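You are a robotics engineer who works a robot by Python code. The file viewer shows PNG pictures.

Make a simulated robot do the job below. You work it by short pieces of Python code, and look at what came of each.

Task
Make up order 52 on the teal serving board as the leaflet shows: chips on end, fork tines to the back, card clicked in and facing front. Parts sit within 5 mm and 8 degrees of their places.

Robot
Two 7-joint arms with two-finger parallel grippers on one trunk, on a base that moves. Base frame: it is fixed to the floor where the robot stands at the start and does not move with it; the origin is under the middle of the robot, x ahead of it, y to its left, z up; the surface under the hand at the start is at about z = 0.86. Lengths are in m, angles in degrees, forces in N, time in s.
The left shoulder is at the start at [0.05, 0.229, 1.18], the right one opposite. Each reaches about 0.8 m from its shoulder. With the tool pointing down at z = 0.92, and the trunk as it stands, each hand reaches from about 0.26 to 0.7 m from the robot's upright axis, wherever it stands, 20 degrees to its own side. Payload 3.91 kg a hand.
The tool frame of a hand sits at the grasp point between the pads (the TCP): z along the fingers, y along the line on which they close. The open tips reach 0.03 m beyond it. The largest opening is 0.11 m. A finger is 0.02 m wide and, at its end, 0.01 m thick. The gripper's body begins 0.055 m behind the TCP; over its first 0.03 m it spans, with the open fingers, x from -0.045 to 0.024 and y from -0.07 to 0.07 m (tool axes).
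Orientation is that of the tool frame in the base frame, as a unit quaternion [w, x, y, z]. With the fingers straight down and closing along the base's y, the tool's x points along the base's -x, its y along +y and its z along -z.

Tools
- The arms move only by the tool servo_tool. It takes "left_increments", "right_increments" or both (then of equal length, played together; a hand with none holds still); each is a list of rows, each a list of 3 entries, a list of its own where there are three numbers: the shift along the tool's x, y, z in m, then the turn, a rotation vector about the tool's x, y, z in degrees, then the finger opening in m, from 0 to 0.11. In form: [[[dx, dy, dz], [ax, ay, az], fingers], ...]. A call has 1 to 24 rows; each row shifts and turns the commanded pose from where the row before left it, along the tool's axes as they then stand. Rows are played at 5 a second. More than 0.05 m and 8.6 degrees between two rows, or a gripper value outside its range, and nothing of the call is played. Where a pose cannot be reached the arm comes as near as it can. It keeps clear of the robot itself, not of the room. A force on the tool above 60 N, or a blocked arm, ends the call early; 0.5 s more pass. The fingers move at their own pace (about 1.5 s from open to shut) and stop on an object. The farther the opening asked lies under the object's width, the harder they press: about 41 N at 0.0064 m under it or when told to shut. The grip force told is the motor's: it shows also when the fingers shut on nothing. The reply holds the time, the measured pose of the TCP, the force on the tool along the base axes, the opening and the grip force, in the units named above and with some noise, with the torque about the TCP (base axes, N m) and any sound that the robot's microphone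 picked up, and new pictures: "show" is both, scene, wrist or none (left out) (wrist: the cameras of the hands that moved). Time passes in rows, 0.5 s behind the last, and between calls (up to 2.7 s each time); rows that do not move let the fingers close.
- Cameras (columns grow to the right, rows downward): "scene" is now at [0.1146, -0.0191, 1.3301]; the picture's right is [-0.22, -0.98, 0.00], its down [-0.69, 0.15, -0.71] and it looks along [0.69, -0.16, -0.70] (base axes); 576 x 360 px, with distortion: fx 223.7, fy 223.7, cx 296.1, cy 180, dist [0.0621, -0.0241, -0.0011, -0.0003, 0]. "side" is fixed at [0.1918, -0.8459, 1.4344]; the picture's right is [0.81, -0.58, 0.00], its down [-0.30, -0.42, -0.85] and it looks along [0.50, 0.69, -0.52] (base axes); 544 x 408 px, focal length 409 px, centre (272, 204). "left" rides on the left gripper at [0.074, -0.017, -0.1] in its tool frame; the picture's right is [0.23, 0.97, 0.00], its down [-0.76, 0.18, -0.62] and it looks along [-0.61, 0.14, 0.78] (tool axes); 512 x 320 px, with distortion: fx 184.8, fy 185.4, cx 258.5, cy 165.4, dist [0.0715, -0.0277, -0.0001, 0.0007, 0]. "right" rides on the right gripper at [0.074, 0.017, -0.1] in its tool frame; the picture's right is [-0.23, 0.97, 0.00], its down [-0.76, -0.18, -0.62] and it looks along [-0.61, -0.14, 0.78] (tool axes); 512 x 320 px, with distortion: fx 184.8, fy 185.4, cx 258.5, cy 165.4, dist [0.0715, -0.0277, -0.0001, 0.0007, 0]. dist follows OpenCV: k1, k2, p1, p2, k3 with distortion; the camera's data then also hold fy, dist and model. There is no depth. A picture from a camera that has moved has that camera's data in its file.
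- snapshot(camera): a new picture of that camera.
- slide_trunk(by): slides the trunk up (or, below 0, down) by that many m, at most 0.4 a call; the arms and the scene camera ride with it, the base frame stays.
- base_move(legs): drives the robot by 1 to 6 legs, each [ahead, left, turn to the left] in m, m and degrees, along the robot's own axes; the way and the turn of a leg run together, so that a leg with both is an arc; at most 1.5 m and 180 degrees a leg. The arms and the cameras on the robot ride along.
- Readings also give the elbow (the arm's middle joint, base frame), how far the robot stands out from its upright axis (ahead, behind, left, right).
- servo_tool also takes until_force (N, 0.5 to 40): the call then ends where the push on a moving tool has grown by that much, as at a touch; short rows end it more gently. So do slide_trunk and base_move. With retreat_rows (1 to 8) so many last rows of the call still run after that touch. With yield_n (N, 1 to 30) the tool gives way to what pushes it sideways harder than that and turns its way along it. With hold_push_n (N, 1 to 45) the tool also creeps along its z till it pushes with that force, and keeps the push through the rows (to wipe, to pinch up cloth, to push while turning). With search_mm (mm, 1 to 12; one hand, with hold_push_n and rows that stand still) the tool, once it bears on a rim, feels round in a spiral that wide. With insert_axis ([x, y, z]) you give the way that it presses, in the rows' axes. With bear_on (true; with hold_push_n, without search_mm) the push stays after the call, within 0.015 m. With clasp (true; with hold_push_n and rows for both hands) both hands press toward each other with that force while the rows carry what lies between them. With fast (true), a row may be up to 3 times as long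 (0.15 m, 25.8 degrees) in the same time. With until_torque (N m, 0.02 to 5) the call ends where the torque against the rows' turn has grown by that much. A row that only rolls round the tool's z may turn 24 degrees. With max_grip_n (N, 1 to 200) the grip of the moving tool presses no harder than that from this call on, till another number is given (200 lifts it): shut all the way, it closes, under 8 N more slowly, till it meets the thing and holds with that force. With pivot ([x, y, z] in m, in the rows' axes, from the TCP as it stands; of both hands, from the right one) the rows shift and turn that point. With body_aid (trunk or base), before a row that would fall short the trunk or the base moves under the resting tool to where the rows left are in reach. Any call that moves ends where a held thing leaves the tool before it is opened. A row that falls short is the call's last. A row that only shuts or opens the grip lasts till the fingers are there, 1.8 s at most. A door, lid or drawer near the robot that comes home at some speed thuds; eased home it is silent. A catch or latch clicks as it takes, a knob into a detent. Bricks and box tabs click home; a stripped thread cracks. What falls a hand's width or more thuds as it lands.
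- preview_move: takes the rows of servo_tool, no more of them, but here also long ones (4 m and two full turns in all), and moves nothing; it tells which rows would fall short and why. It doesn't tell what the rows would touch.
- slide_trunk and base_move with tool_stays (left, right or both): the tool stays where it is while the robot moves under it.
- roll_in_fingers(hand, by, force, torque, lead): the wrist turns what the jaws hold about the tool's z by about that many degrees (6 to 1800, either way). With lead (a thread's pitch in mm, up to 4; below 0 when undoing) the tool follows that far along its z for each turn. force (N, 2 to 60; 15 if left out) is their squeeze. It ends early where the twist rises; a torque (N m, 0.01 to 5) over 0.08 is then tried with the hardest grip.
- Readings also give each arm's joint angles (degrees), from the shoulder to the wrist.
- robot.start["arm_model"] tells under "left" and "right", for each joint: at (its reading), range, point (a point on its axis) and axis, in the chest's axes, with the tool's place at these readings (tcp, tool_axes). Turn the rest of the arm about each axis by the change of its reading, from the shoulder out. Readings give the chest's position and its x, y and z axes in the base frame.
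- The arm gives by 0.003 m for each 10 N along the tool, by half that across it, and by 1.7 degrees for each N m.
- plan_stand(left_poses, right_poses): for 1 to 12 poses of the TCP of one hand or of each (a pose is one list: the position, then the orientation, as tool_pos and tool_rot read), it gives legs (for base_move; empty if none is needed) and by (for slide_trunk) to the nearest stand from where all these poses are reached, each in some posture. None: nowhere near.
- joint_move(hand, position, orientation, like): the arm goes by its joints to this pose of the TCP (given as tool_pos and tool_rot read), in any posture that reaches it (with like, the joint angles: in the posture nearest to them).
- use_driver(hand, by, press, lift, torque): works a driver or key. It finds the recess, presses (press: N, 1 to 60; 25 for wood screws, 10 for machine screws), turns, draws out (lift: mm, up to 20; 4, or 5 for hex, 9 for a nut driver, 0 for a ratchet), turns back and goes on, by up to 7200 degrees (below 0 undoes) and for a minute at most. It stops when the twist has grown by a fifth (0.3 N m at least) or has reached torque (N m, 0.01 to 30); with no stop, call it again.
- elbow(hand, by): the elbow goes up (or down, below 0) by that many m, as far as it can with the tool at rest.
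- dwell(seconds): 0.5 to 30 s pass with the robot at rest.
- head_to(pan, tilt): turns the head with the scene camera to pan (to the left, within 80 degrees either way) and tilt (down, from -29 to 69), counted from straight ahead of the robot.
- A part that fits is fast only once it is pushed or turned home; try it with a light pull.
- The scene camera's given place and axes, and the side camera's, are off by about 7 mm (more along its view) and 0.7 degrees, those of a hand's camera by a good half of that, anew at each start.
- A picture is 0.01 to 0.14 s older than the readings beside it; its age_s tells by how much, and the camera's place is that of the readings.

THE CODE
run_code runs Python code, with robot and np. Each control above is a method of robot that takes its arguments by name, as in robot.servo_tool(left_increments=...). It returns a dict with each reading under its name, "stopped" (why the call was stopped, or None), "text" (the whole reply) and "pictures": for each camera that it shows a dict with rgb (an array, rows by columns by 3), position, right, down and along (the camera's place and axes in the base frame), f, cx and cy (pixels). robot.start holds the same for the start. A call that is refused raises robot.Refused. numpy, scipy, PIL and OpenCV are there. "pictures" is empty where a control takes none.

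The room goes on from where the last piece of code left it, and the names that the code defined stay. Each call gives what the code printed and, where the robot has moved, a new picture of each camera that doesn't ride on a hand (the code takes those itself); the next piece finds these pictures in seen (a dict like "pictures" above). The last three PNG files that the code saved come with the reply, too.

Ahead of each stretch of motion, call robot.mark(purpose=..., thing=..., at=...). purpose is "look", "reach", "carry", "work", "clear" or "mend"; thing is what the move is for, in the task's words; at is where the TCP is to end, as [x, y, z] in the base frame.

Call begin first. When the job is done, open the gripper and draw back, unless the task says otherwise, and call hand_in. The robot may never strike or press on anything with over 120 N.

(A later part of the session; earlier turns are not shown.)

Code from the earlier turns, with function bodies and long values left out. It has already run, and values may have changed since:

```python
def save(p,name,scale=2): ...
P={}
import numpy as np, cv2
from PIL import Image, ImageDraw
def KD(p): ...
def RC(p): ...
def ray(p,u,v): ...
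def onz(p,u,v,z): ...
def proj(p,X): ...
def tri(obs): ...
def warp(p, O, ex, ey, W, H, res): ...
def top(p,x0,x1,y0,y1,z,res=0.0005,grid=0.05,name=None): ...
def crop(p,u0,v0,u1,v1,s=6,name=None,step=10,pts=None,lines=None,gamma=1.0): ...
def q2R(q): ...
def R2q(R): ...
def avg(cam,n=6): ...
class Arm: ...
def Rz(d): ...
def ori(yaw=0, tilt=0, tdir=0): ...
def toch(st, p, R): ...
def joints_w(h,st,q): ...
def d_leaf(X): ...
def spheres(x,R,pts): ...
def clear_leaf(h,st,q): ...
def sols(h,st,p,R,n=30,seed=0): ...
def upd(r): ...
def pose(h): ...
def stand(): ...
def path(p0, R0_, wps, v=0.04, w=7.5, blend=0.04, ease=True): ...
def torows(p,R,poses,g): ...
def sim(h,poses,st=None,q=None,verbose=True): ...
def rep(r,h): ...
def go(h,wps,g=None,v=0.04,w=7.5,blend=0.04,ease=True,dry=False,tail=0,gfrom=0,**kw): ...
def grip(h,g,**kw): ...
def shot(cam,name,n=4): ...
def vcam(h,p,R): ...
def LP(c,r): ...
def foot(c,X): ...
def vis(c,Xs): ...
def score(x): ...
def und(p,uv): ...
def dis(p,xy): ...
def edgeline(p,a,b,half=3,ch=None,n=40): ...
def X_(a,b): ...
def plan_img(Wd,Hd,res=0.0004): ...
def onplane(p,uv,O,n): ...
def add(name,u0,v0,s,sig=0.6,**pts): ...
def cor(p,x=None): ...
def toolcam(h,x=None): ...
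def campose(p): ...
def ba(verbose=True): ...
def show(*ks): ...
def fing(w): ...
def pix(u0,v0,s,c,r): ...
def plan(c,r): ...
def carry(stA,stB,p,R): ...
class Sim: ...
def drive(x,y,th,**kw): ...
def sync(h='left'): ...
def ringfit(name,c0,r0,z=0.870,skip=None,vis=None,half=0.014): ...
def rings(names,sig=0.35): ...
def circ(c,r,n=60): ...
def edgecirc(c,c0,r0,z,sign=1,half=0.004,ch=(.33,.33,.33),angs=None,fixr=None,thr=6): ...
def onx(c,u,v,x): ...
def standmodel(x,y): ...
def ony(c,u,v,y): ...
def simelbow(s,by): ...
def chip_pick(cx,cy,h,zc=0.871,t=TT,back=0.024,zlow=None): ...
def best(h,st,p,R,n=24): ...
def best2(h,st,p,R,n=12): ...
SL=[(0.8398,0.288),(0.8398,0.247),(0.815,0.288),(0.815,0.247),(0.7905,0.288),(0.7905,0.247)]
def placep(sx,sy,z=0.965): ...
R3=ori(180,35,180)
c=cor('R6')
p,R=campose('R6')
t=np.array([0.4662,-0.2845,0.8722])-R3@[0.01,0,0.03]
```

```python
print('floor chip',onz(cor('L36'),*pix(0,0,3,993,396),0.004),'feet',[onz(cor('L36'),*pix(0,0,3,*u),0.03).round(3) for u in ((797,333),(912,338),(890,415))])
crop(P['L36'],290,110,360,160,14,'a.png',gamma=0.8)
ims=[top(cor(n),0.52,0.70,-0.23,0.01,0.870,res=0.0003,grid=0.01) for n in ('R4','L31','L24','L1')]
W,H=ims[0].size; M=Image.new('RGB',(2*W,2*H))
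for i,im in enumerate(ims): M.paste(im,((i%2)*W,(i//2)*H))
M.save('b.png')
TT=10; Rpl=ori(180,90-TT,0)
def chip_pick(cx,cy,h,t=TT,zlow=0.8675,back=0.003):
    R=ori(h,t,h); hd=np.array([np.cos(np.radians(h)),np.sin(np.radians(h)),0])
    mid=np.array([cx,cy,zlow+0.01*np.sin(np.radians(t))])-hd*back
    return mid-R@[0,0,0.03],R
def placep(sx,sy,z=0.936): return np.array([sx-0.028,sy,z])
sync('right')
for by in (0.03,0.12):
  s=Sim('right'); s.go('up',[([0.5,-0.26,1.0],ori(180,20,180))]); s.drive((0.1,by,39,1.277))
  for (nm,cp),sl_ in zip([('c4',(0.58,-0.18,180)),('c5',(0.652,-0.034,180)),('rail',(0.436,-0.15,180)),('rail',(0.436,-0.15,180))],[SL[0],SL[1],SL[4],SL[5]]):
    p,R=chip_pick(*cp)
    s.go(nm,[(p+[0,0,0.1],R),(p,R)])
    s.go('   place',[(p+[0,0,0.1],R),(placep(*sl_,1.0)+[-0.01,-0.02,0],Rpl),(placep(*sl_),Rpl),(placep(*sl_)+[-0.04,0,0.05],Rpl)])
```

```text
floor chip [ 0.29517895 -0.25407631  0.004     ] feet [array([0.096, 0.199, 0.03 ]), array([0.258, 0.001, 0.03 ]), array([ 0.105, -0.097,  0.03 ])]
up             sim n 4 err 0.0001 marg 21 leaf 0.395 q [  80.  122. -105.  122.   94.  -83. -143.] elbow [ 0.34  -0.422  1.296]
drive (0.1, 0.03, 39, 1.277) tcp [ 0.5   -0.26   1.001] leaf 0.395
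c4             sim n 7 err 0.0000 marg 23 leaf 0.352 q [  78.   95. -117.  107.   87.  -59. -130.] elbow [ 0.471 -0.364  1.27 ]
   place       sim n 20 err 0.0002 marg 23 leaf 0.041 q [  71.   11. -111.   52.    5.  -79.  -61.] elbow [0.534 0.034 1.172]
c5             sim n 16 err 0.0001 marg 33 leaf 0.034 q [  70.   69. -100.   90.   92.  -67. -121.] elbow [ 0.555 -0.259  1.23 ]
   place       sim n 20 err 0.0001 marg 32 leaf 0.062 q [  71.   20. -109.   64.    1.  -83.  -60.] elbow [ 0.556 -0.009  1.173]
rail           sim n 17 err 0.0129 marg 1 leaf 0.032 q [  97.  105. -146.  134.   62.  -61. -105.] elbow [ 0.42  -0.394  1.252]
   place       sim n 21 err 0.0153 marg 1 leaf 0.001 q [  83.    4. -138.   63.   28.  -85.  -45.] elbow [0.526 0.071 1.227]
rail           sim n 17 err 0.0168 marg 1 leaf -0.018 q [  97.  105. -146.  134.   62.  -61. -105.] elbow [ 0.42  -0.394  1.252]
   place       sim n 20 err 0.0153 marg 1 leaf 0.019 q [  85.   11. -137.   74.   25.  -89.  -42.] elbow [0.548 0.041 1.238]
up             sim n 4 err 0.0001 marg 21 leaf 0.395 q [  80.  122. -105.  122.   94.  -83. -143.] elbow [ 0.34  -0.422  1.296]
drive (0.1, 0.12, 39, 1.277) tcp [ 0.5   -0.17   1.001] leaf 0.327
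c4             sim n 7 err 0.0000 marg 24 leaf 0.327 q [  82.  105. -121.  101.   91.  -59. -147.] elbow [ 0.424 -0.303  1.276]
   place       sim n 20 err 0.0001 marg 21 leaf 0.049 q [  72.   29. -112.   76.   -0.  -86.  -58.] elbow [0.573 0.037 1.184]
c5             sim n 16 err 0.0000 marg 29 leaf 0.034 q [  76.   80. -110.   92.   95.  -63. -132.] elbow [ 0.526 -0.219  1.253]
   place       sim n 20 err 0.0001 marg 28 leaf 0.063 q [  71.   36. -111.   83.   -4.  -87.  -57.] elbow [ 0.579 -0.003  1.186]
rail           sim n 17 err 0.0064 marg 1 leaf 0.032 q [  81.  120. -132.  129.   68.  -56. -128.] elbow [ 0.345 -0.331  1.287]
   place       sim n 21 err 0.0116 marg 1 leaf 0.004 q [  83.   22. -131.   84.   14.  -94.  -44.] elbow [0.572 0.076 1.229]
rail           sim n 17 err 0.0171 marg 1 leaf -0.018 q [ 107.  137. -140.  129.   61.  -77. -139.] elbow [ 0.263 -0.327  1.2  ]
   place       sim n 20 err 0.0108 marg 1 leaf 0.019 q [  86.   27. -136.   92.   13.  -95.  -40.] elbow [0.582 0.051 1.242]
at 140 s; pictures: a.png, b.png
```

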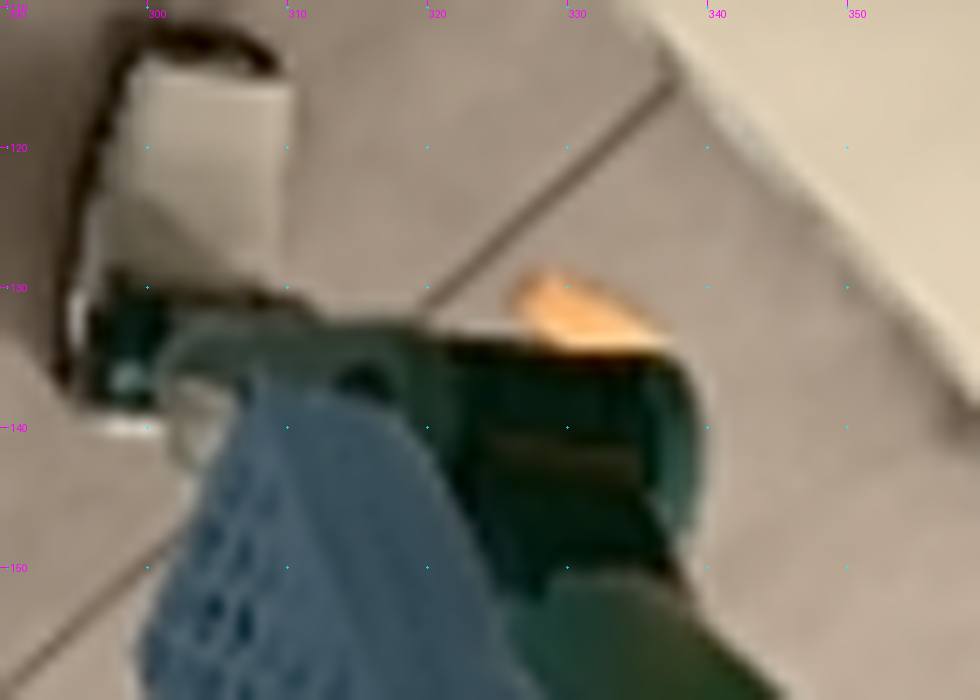

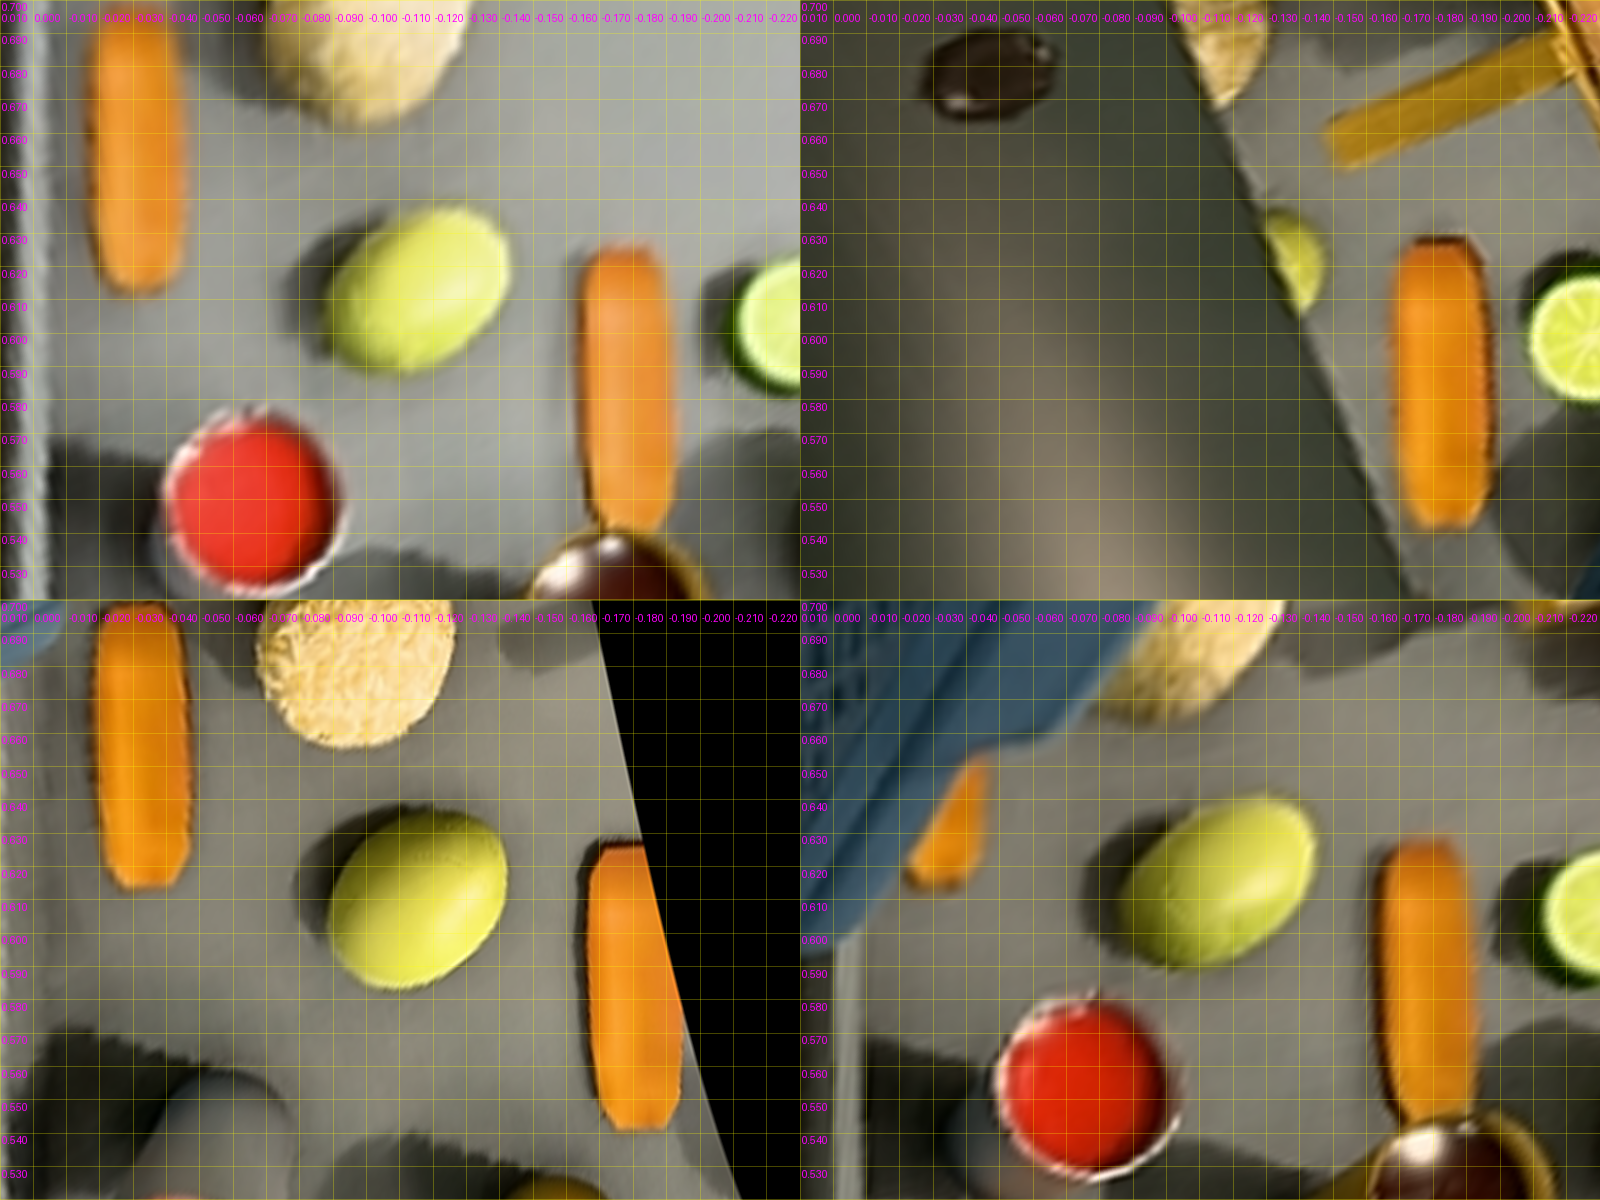

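```python
p,R=sync('right')
p4,R4=chip_pick(0.5835,-0.179,182)
robot.mark(purpose="reach", thing="chip", at=p4.tolist())
w=[(p+[0.005,0,0.06],R),(p4+[0,0,0.06],R4),(p4+[0,0,0.028],R4)]
go('right',w,g=0.04,dry=True,blend=0.02)
r=go('right',w,g=0.04,blend=0.02,v=0.03,gfrom=2)
print(sync('right')[0]); shot('right','R8',8)
c=cor('R8'); p,R=campose('R8'); print('tip mid',p+R@[0,0,0.03])
top(c,0.53,0.64,-0.23,-0.13,0.870,res=0.00012,grid=0.01,name='a.png')
crop(P['R8'],170,30,350,200,6,'b.png',gamma=0.8)
```

```text
sim n 8 err 0.0000 marg 19 leaf 0.354 q [  82.   98. -115.  110.   87.  -66. -132.] elbow [ 0.459 -0.373  1.271]
every row is in reach
t 142.4 right pos [ 0.5933 -0.1779  0.9264] z [-0.173 -0.007 -0.985] y [ 0.038 -0.999  0.001] F [0.6, 0.2, 0.2] T [0.02, 0.02, -0.04] w 0.0398 gf 0.1
   q [78.3, 97.1, -111.1, 109.6, 87.9, -65.4, -132.1] elb [0.4609, -0.3703, 1.2718] leaf 0.355 stand [9.9000e-02 2.9000e-02 3.8985e+01 1.2750e+00] stop None ["right joints allow a turn about the tool's z of: [300.0, -40.0]"]
   miss mm [ 1.6  0.8 -0.4] deg 0.19
[ 0.59256139 -0.177615    0.92625073]
tip mid [ 0.5873188  -0.17788832  0.89671363]
at 142 s; pictures: scene, side, a.png, b.png
```

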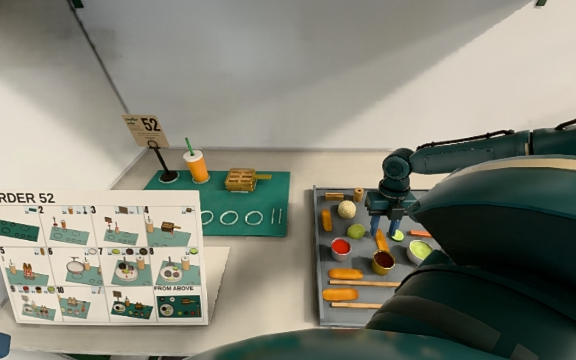

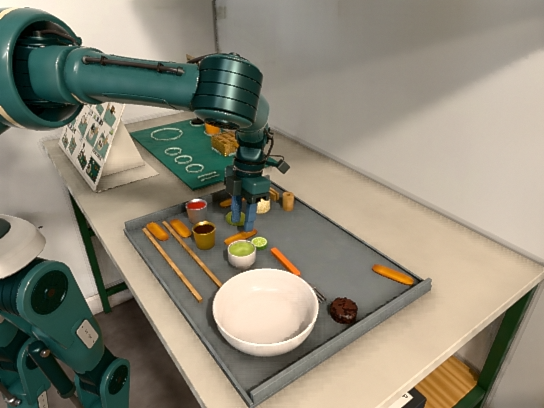

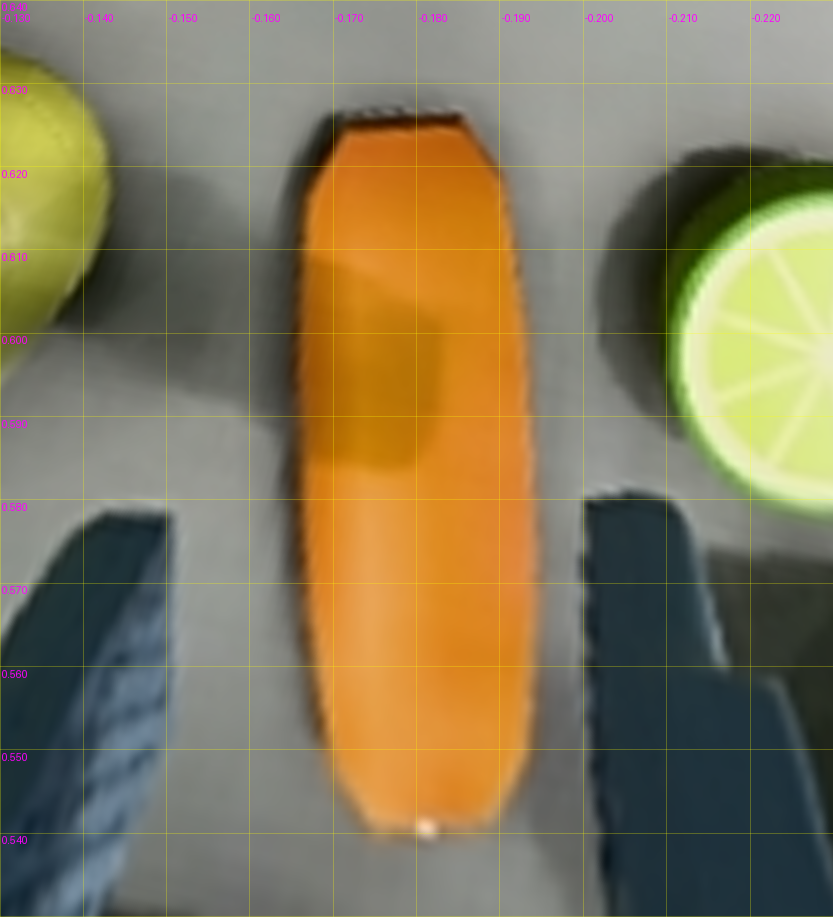

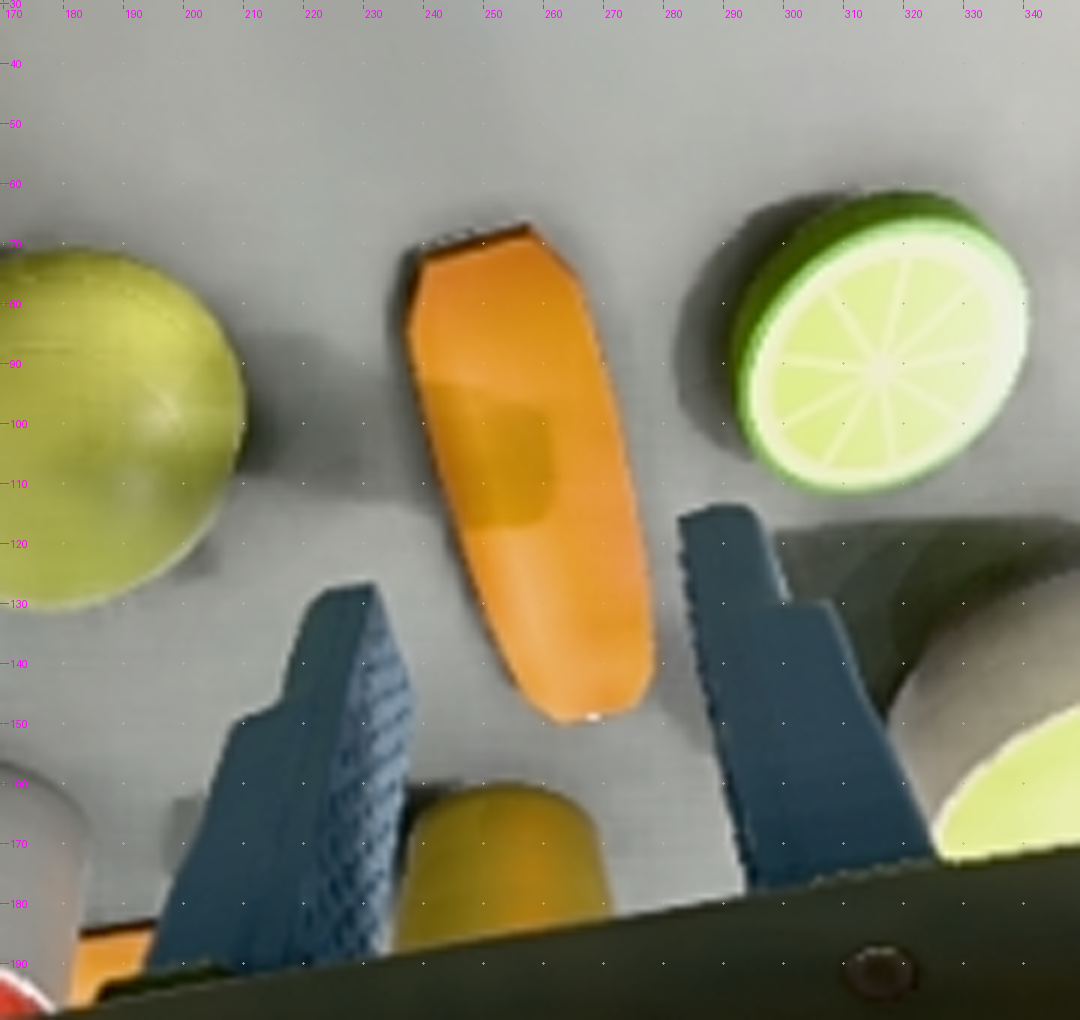

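```python
sync('right')
shot('right','R9',6); shot('scene','S17',4); shot('side','side13',4)
crop(P['R9'],0,0,512,320,2,'a.png',step=0)
crop(P['S17'],0,0,576,360,2,'b.png',step=0)
crop(P['side13'],0,0,544,408,2,'c.png',step=0)
print(pose('right'))
```

```text
(array([ 0.59256139, -0.177615  ,  0.92625073]), array([[ 0.98385031,  0.03873034, -0.17475276],
       [ 0.03771822, -0.99924688, -0.00911049],
       [-0.174974  ,  0.002372  , -0.9845702 ]]))
at 142 s; pictures: a.png, b.png, c.png
```

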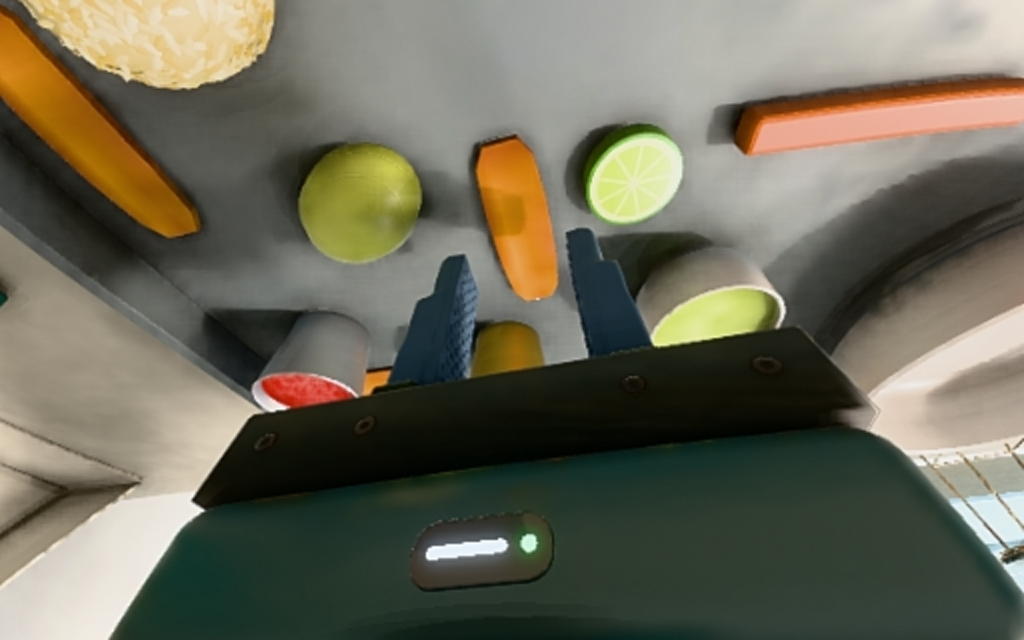

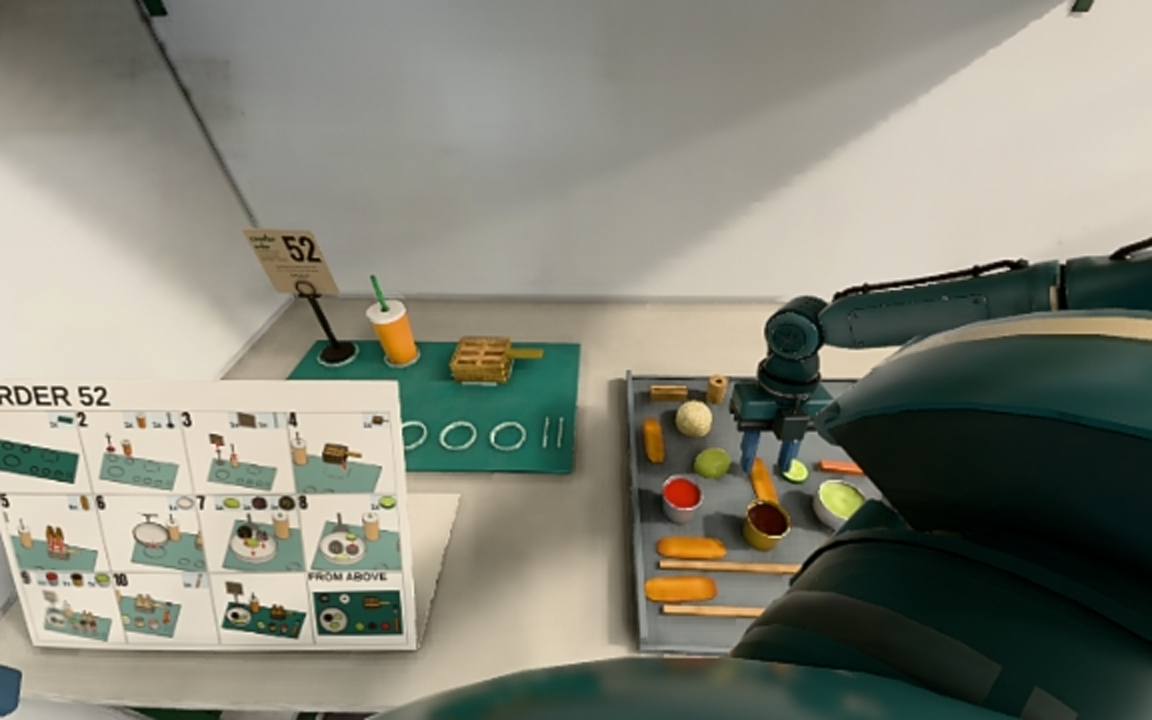

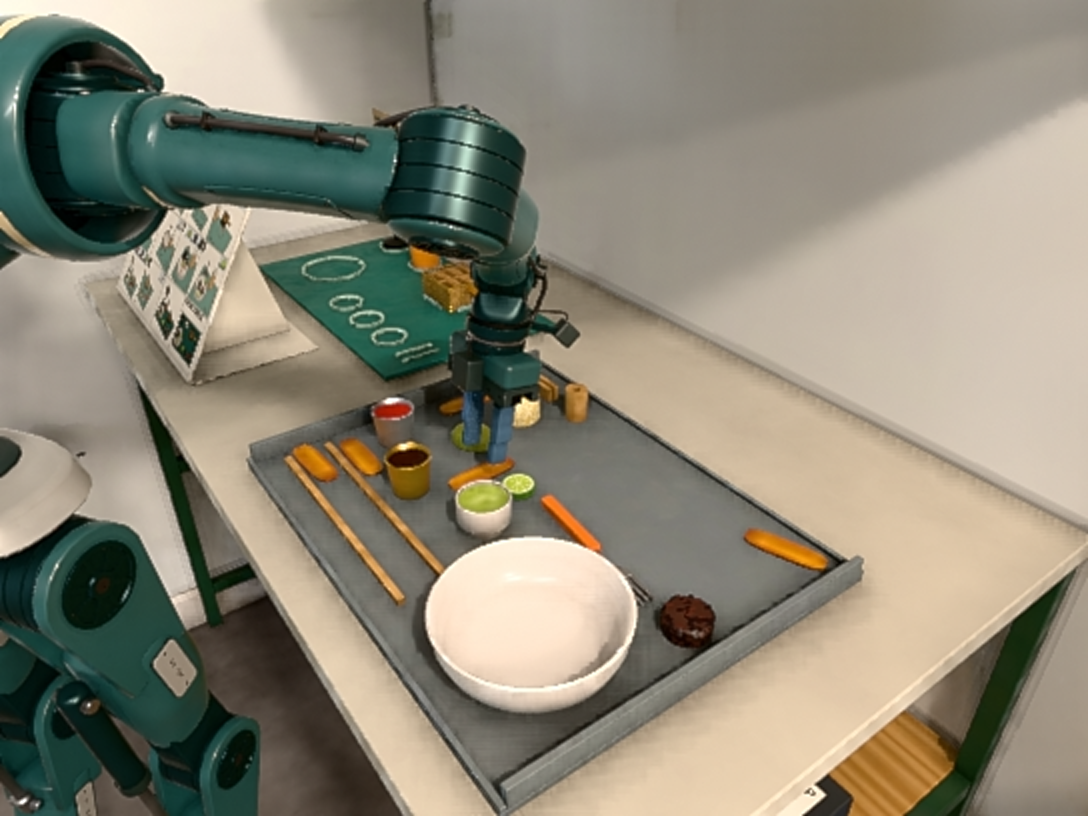

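```python
c=cor('R9')
top(c,0.52,0.65,-0.25,-0.11,0.869,res=0.00015,grid=0.01,name='a.png')
crop(P['R9'],200,50,340,190,7,'b.png')
p,R=chip_pick(0.5825,-0.180,182); print(p,R.round(3))
```

```text
[ 0.59070444 -0.17971349  0.89878071] [[ 0.984  0.035 -0.174]
 [ 0.034 -0.999 -0.006]
 [-0.174 -0.    -0.985]]
at 142 s; pictures: a.png, b.png
```

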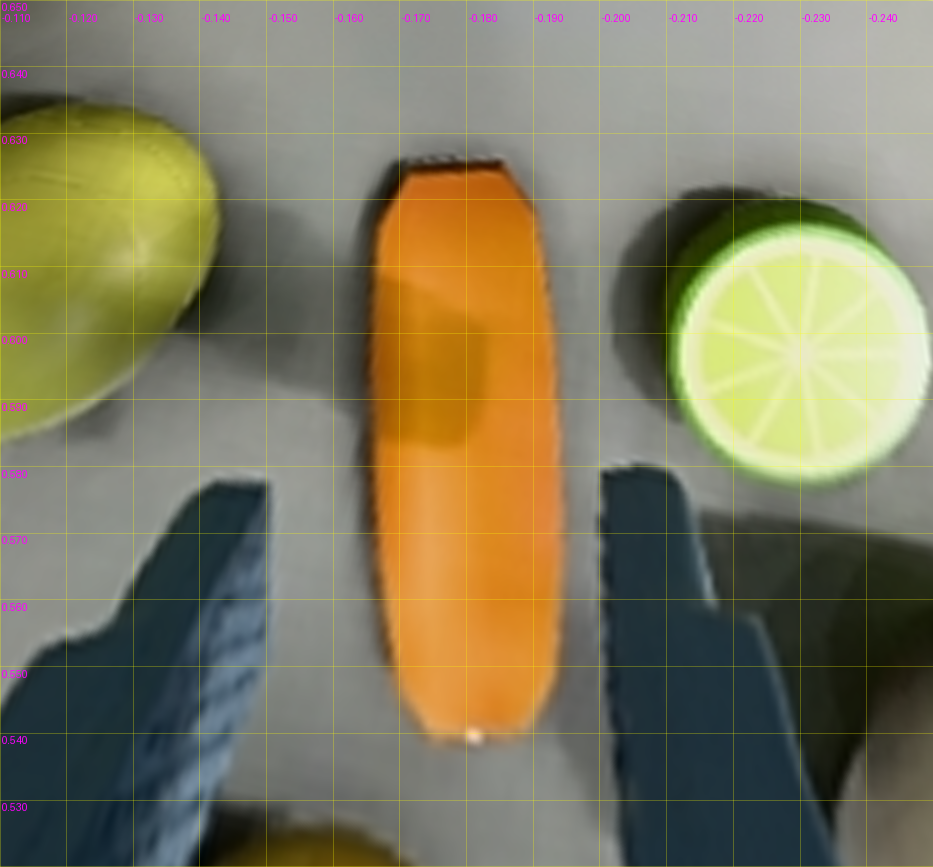

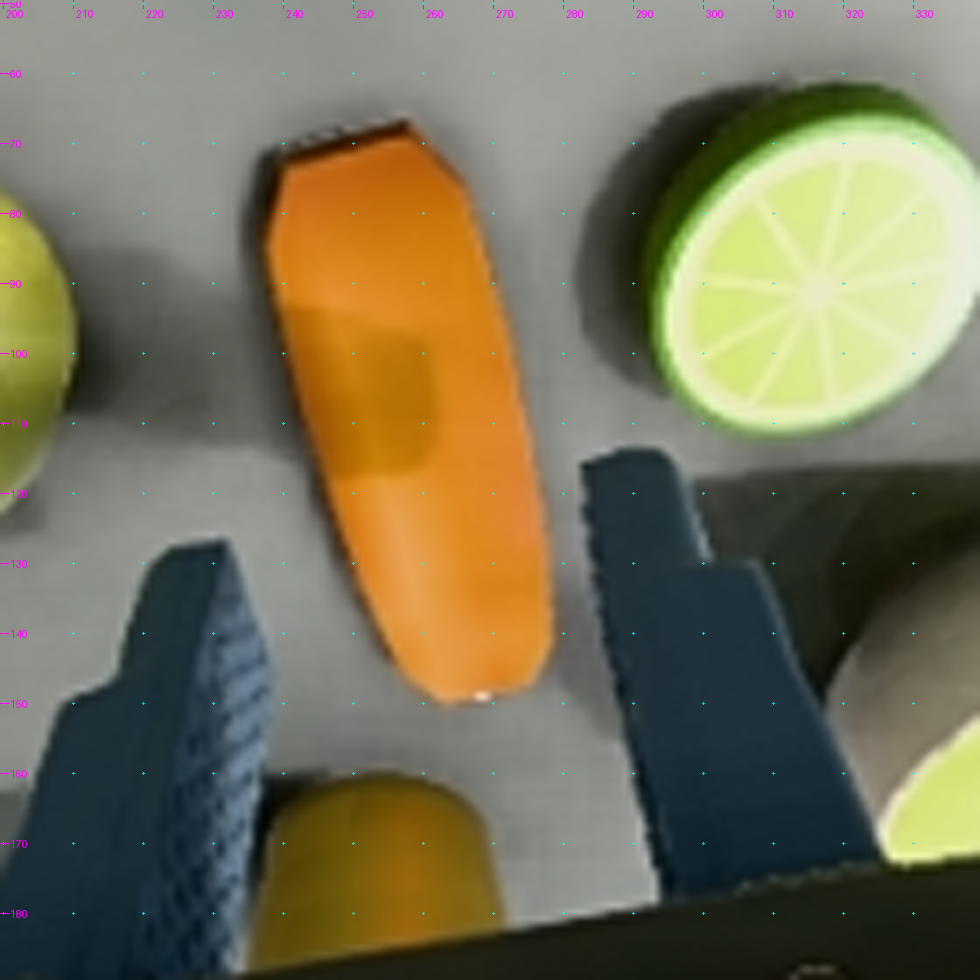

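```python
p,R=chip_pick(0.5815,-0.1798,182,zlow=0.8625,back=0.001)
robot.mark(purpose='reach',thing='chip',at=[round(float(a),4) for a in p+[0,0,0.003]])
sync('right')
r=go('right',[(p,R)],g=0.037,v=0.005,until_force=2.0)
x,Rr=sync('right'); print('tcp',x,'low corner',x+Rr@[0.01,0,0.03])
shot('right','R10',4); crop(P['R10'],180,50,360,200,5,'a.png')
```

```text
t 144.5 right pos [ 0.5878 -0.1791  0.8995] z [-0.173 -0.007 -0.985] y [ 0.032 -0.999  0.001] F [-0.1, -0.5, 0.7] T [0.03, 0.03, -0.04] w 0.0372 gf 0.1
   q [75.2, 94.6, -113.6, 107.8, 87.1, -59.6, -131.1] elb [0.4732, -0.3633, 1.269] leaf 0.358 stand [9.9000e-02 2.9000e-02 3.8985e+01 1.2750e+00] stop stopped in row 8 (right hand): the force on the tool changed by as much as was asked; the commanded pose now lies on the row's line, as far along as the tool got ["right joints allow a turn about the tool's z of: [300.0, -40.0]", "stopped in row 8 (right hand): the force on the tool changed by as much as was asked; the commanded pose now lies on the row's line, as far along as the tool got"]
   miss mm [0.1 0.5 5.7] deg 0.17
tcp [ 0.5880119  -0.17859054  0.89797396] low corner [ 0.59263922 -0.17847935  0.86669176]
at 144 s; pictures: scene, side, a.png
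```

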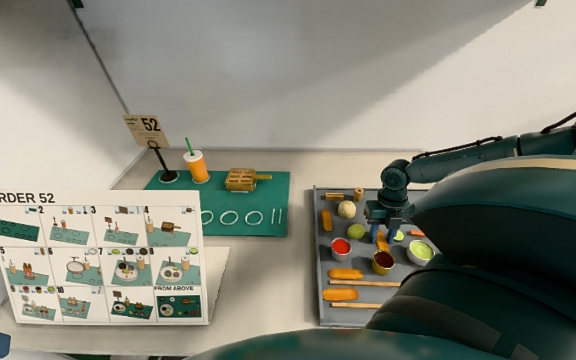

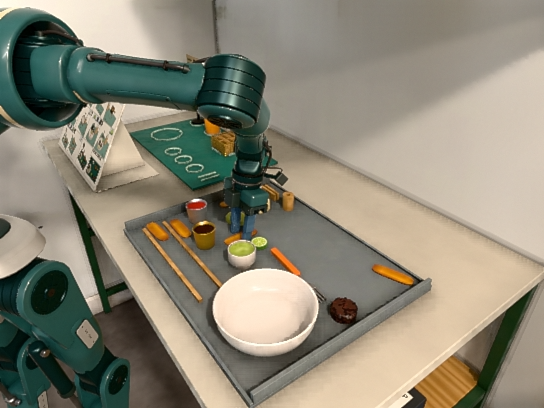

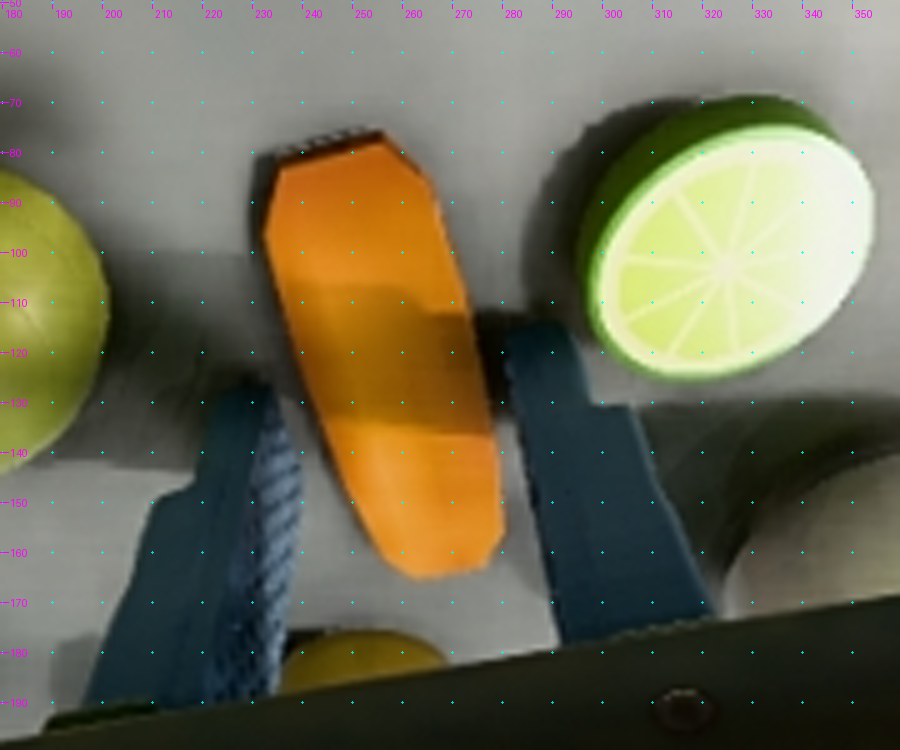

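```python
r=grip('right',0.0,max_grip_n=5)
x,Rr=sync('right'); print('tcp',x,'low corner',x+Rr@[0.01,0,0.03])
shot('right','R11',4); crop(P['R11'],180,50,360,200,5,'a.png')
```

```text
t 145.9 right pos [ 0.5878 -0.1791  0.8995] z [-0.173 -0.007 -0.985] y [ 0.032 -0.999  0.001] F [-0.5, 0.0, -0.5] T [0.01, 0.03, 0.0] w 0.0278 gf 4.5
   q [75.2, 94.6, -113.6, 107.8, 87.1, -59.6, -131.1] elb [0.4732, -0.3633, 1.269] leaf 0.359 stand [9.9000e-02 2.9000e-02 3.8985e+01 1.2750e+00] stop None ["right joints allow a turn about the tool's z of: [300.0, -40.0]"]
tcp [ 0.58796805 -0.17859994  0.89801896] low corner [ 0.5925797  -0.17848947  0.86673445]
at 146 s; pictures: scene, side, a.png
```

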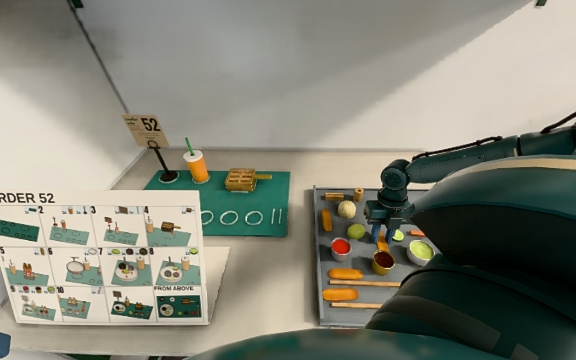

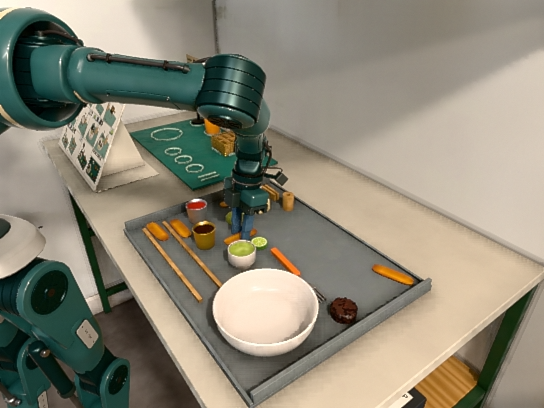

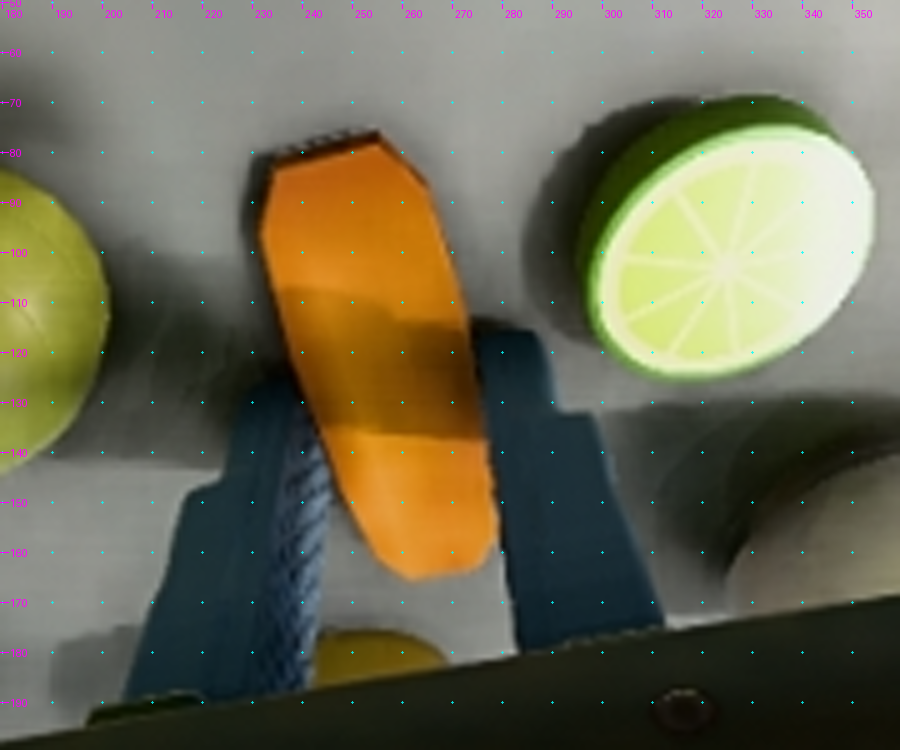

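```python
x,Rr=sync('right')
pre=placep(*SL[0],z=0.985)
robot.mark(purpose='carry',thing='chip',at=[round(float(a),4) for a in placep(*SL[0])])
r=go('right',[(x+[0.002,0,0.055],None)],v=0.015)
x,Rr=sync('right')
shot('right','R12',4); crop(P['R12'],180,50,360,200,5,'a.png')
go('right',[(np.array([0.66,-0.05,1.02]),ori(181,-20,180)),(np.array([0.775,0.22,1.02]),ori(180,70,0)),(pre,Rpl)],dry=True)
```

```text
t 147.3 right pos [ 0.5923 -0.1789  0.9541] z [-0.175 -0.007 -0.985] y [ 0.034 -0.999  0.001] F [0.7, 0.3, -0.5] T [-0.03, -0.03, 0.03] w 0.0278 gf 4.8
   q [78.1, 99.9, -106.1, 112.3, 89.0, -70.2, -132.0] elb [0.4509, -0.3773, 1.2772] leaf 0.352 stand [9.9000e-02 2.9000e-02 3.8985e+01 1.2750e+00] stop None ["right joints allow a turn about the tool's z of: [300.0, -40.0]"]
   miss mm [ 2.3 -0.3  1.1] deg 0.06
sim n 15 err 0.0002 marg 22 leaf 0.047 q [  70.    8. -108.   38.    3.  -69.  -63.] elbow [0.522 0.044 1.161]
every row is in reach
at 147 s; pictures: scene, side, a.png
```

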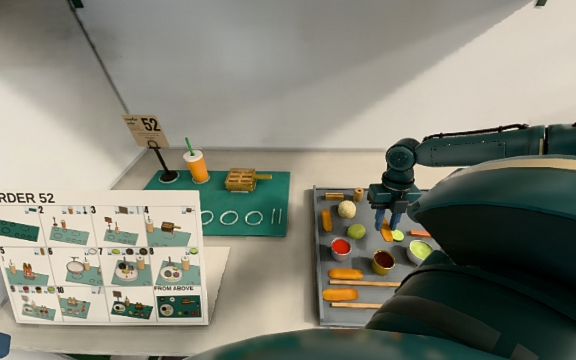

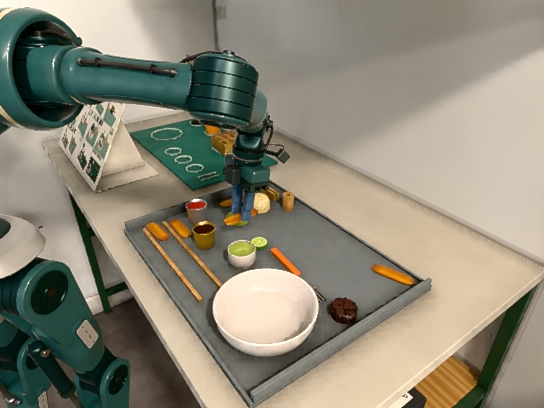

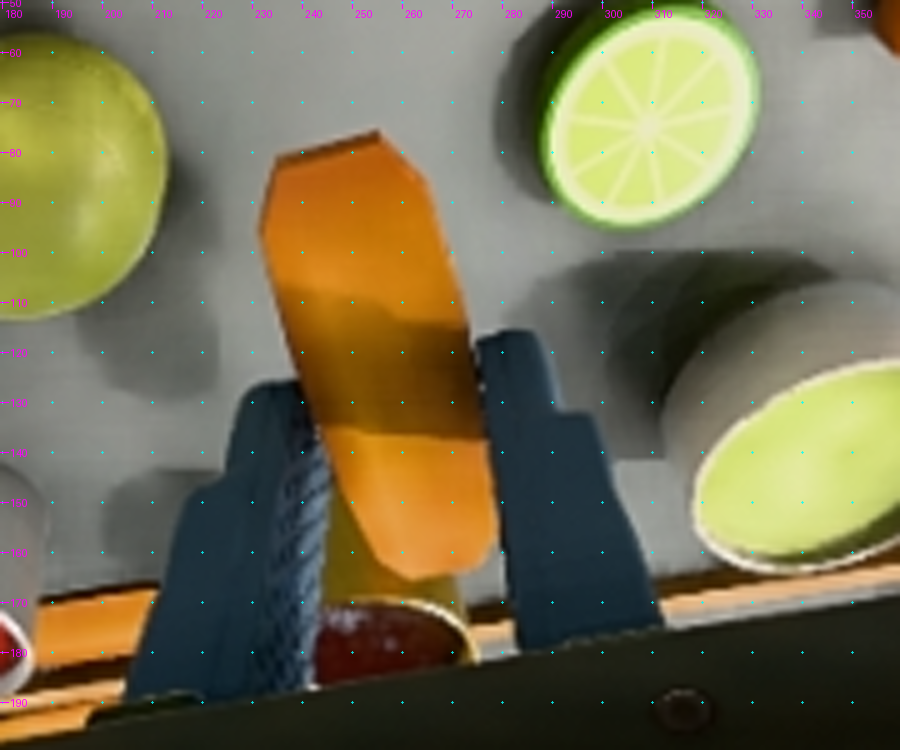

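```python
sync('right')
r=go('right',[(np.array([0.66,-0.05,1.02]),ori(181,-20,180)),(np.array([0.775,0.22,1.02]),ori(180,70,0)),(pre,Rpl)],v=0.035,w=6.5)
x,Rr=sync('right'); print(x,Rr.round(3))
shot('right','R13',6); crop(P['R13'],150,40,380,220,4,'a.png')
shot('side','side14',6); crop(P['side14'],190,90,290,180,9,'b.png')
shot('scene','S18',6); crop(P['S18'],190,130,290,210,9,'c.png')
```

```text
t 151.2 right pos [0.8108 0.289  0.9855] z [ 0.985 -0.004 -0.175] y [-0.005 -1.    -0.007] F [0.2, -0.7, -0.5] T [-0.02, -0.01, -0.02] w 0.0278 gf 5.2
   q [69.1, 8.1, -106.6, 38.1, 2.4, -69.2, -63.1] elb [0.521, 0.0422, 1.1593] leaf 0.057 stand [1.0000e-01 3.0000e-02 3.8977e+01 1.2780e+00] stop None ["right joints allow a turn about the tool's z of: [250.0, -120.0]"]
   miss mm [-1.   1.   0.5] deg 0.48
[0.81047558 0.28759748 0.98685849] [[ 0.174 -0.005  0.985]
 [-0.008 -1.    -0.003]
 [ 0.985 -0.008 -0.174]]
at 151 s; pictures: scene, side, a.png, b.png, c.png
```

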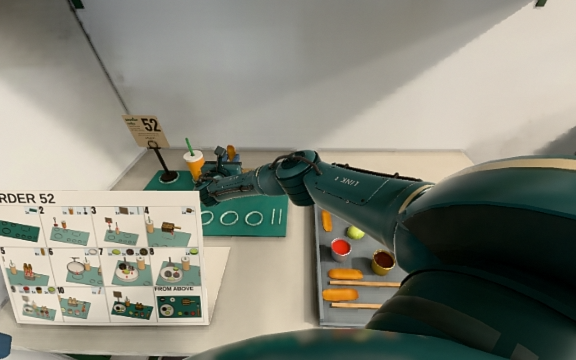

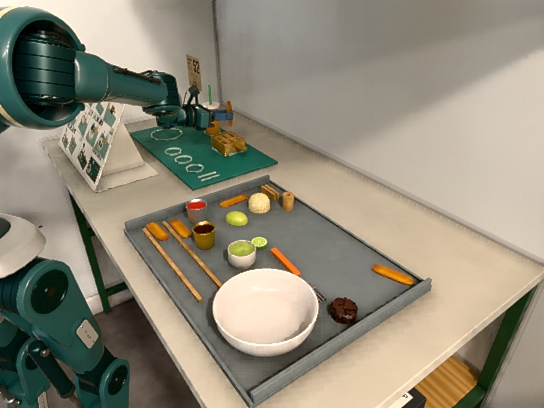

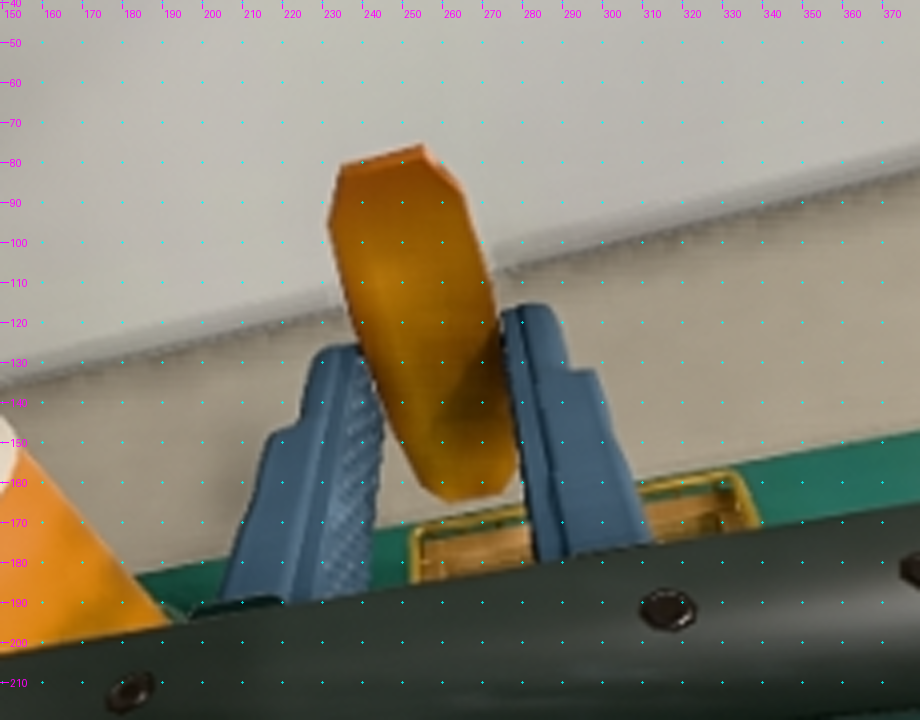

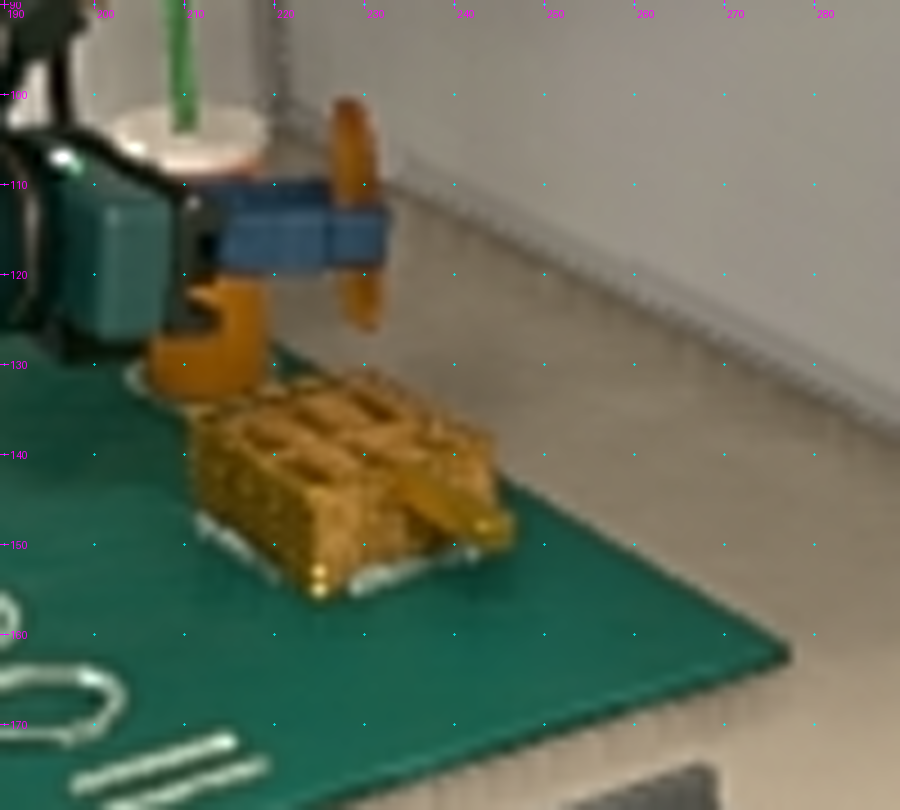

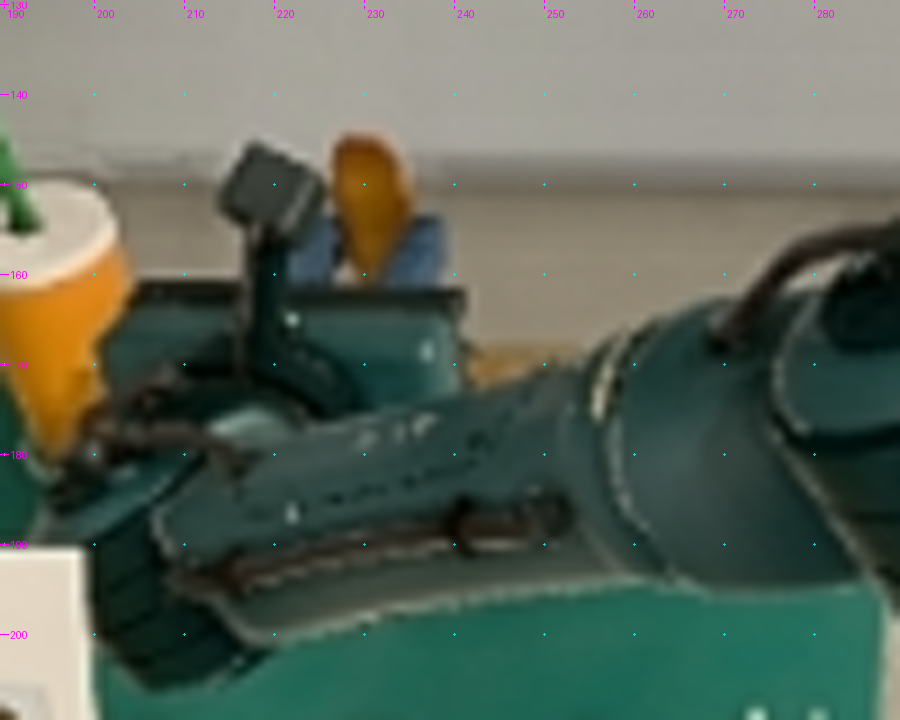

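```python
print(list(P))
a=top(cor('R13'),0.76,0.88,0.20,0.34,0.916,res=0.00016,grid=0.01,name='a.png')
b=top(cor('L36'),0.76,0.88,0.20,0.34,0.916,res=0.00016,grid=0.01,name='b.png')
crop(P['R13'],225,140,350,200,8,'c.png')
print(campose('L36'))
```

```text
['scene', 'side', 'left', 'right', 'leaf', 'L1', 'S1', 'R1', 'L2', 'S2', 'side2', 'L3', 'L4', 'S3', 'side3', 'R3', 'L5', 'S4', 'L6', 'side4', 'L7', 'S5', 'L8', 'S6', 'L9', 'L10', 'L11', 'L12', 'L13', 'S7', 'L14', 'L15', 'L16', 'L17', 'S8', 'L18', 'L19', 'L20', 'side5', 'L21', 'L22', 'side6', 'S9', 'L23', 'L24', 'side7', 'L25', 'side8', 'S10', 'L26', 'L27', 'S11', 'side9', 'L28', 'S12', 'L29', 'L30', 'S13', 'L31', 'L32', 'L33', 'S14', 'side10', 'L34', 'L35', 'R4', 'S15', 'R5', 'side11', 'R6', 'R7', 'side12', 'S16', 'L36', 'R8', 'R9', 'S17', 'side13', 'R10', 'R11', 'R12', 'R13', 'side14', 'S18']
(array([0.23673444, 0.37371898, 1.18538185]), array([[ 0.86357234,  0.48865979,  0.12431581],
       [ 0.47616897, -0.87144126,  0.11769985],
       [ 0.16584911, -0.042447  , -0.98523719]]))
at 151 s; pictures: a.png, b.png, c.png
```

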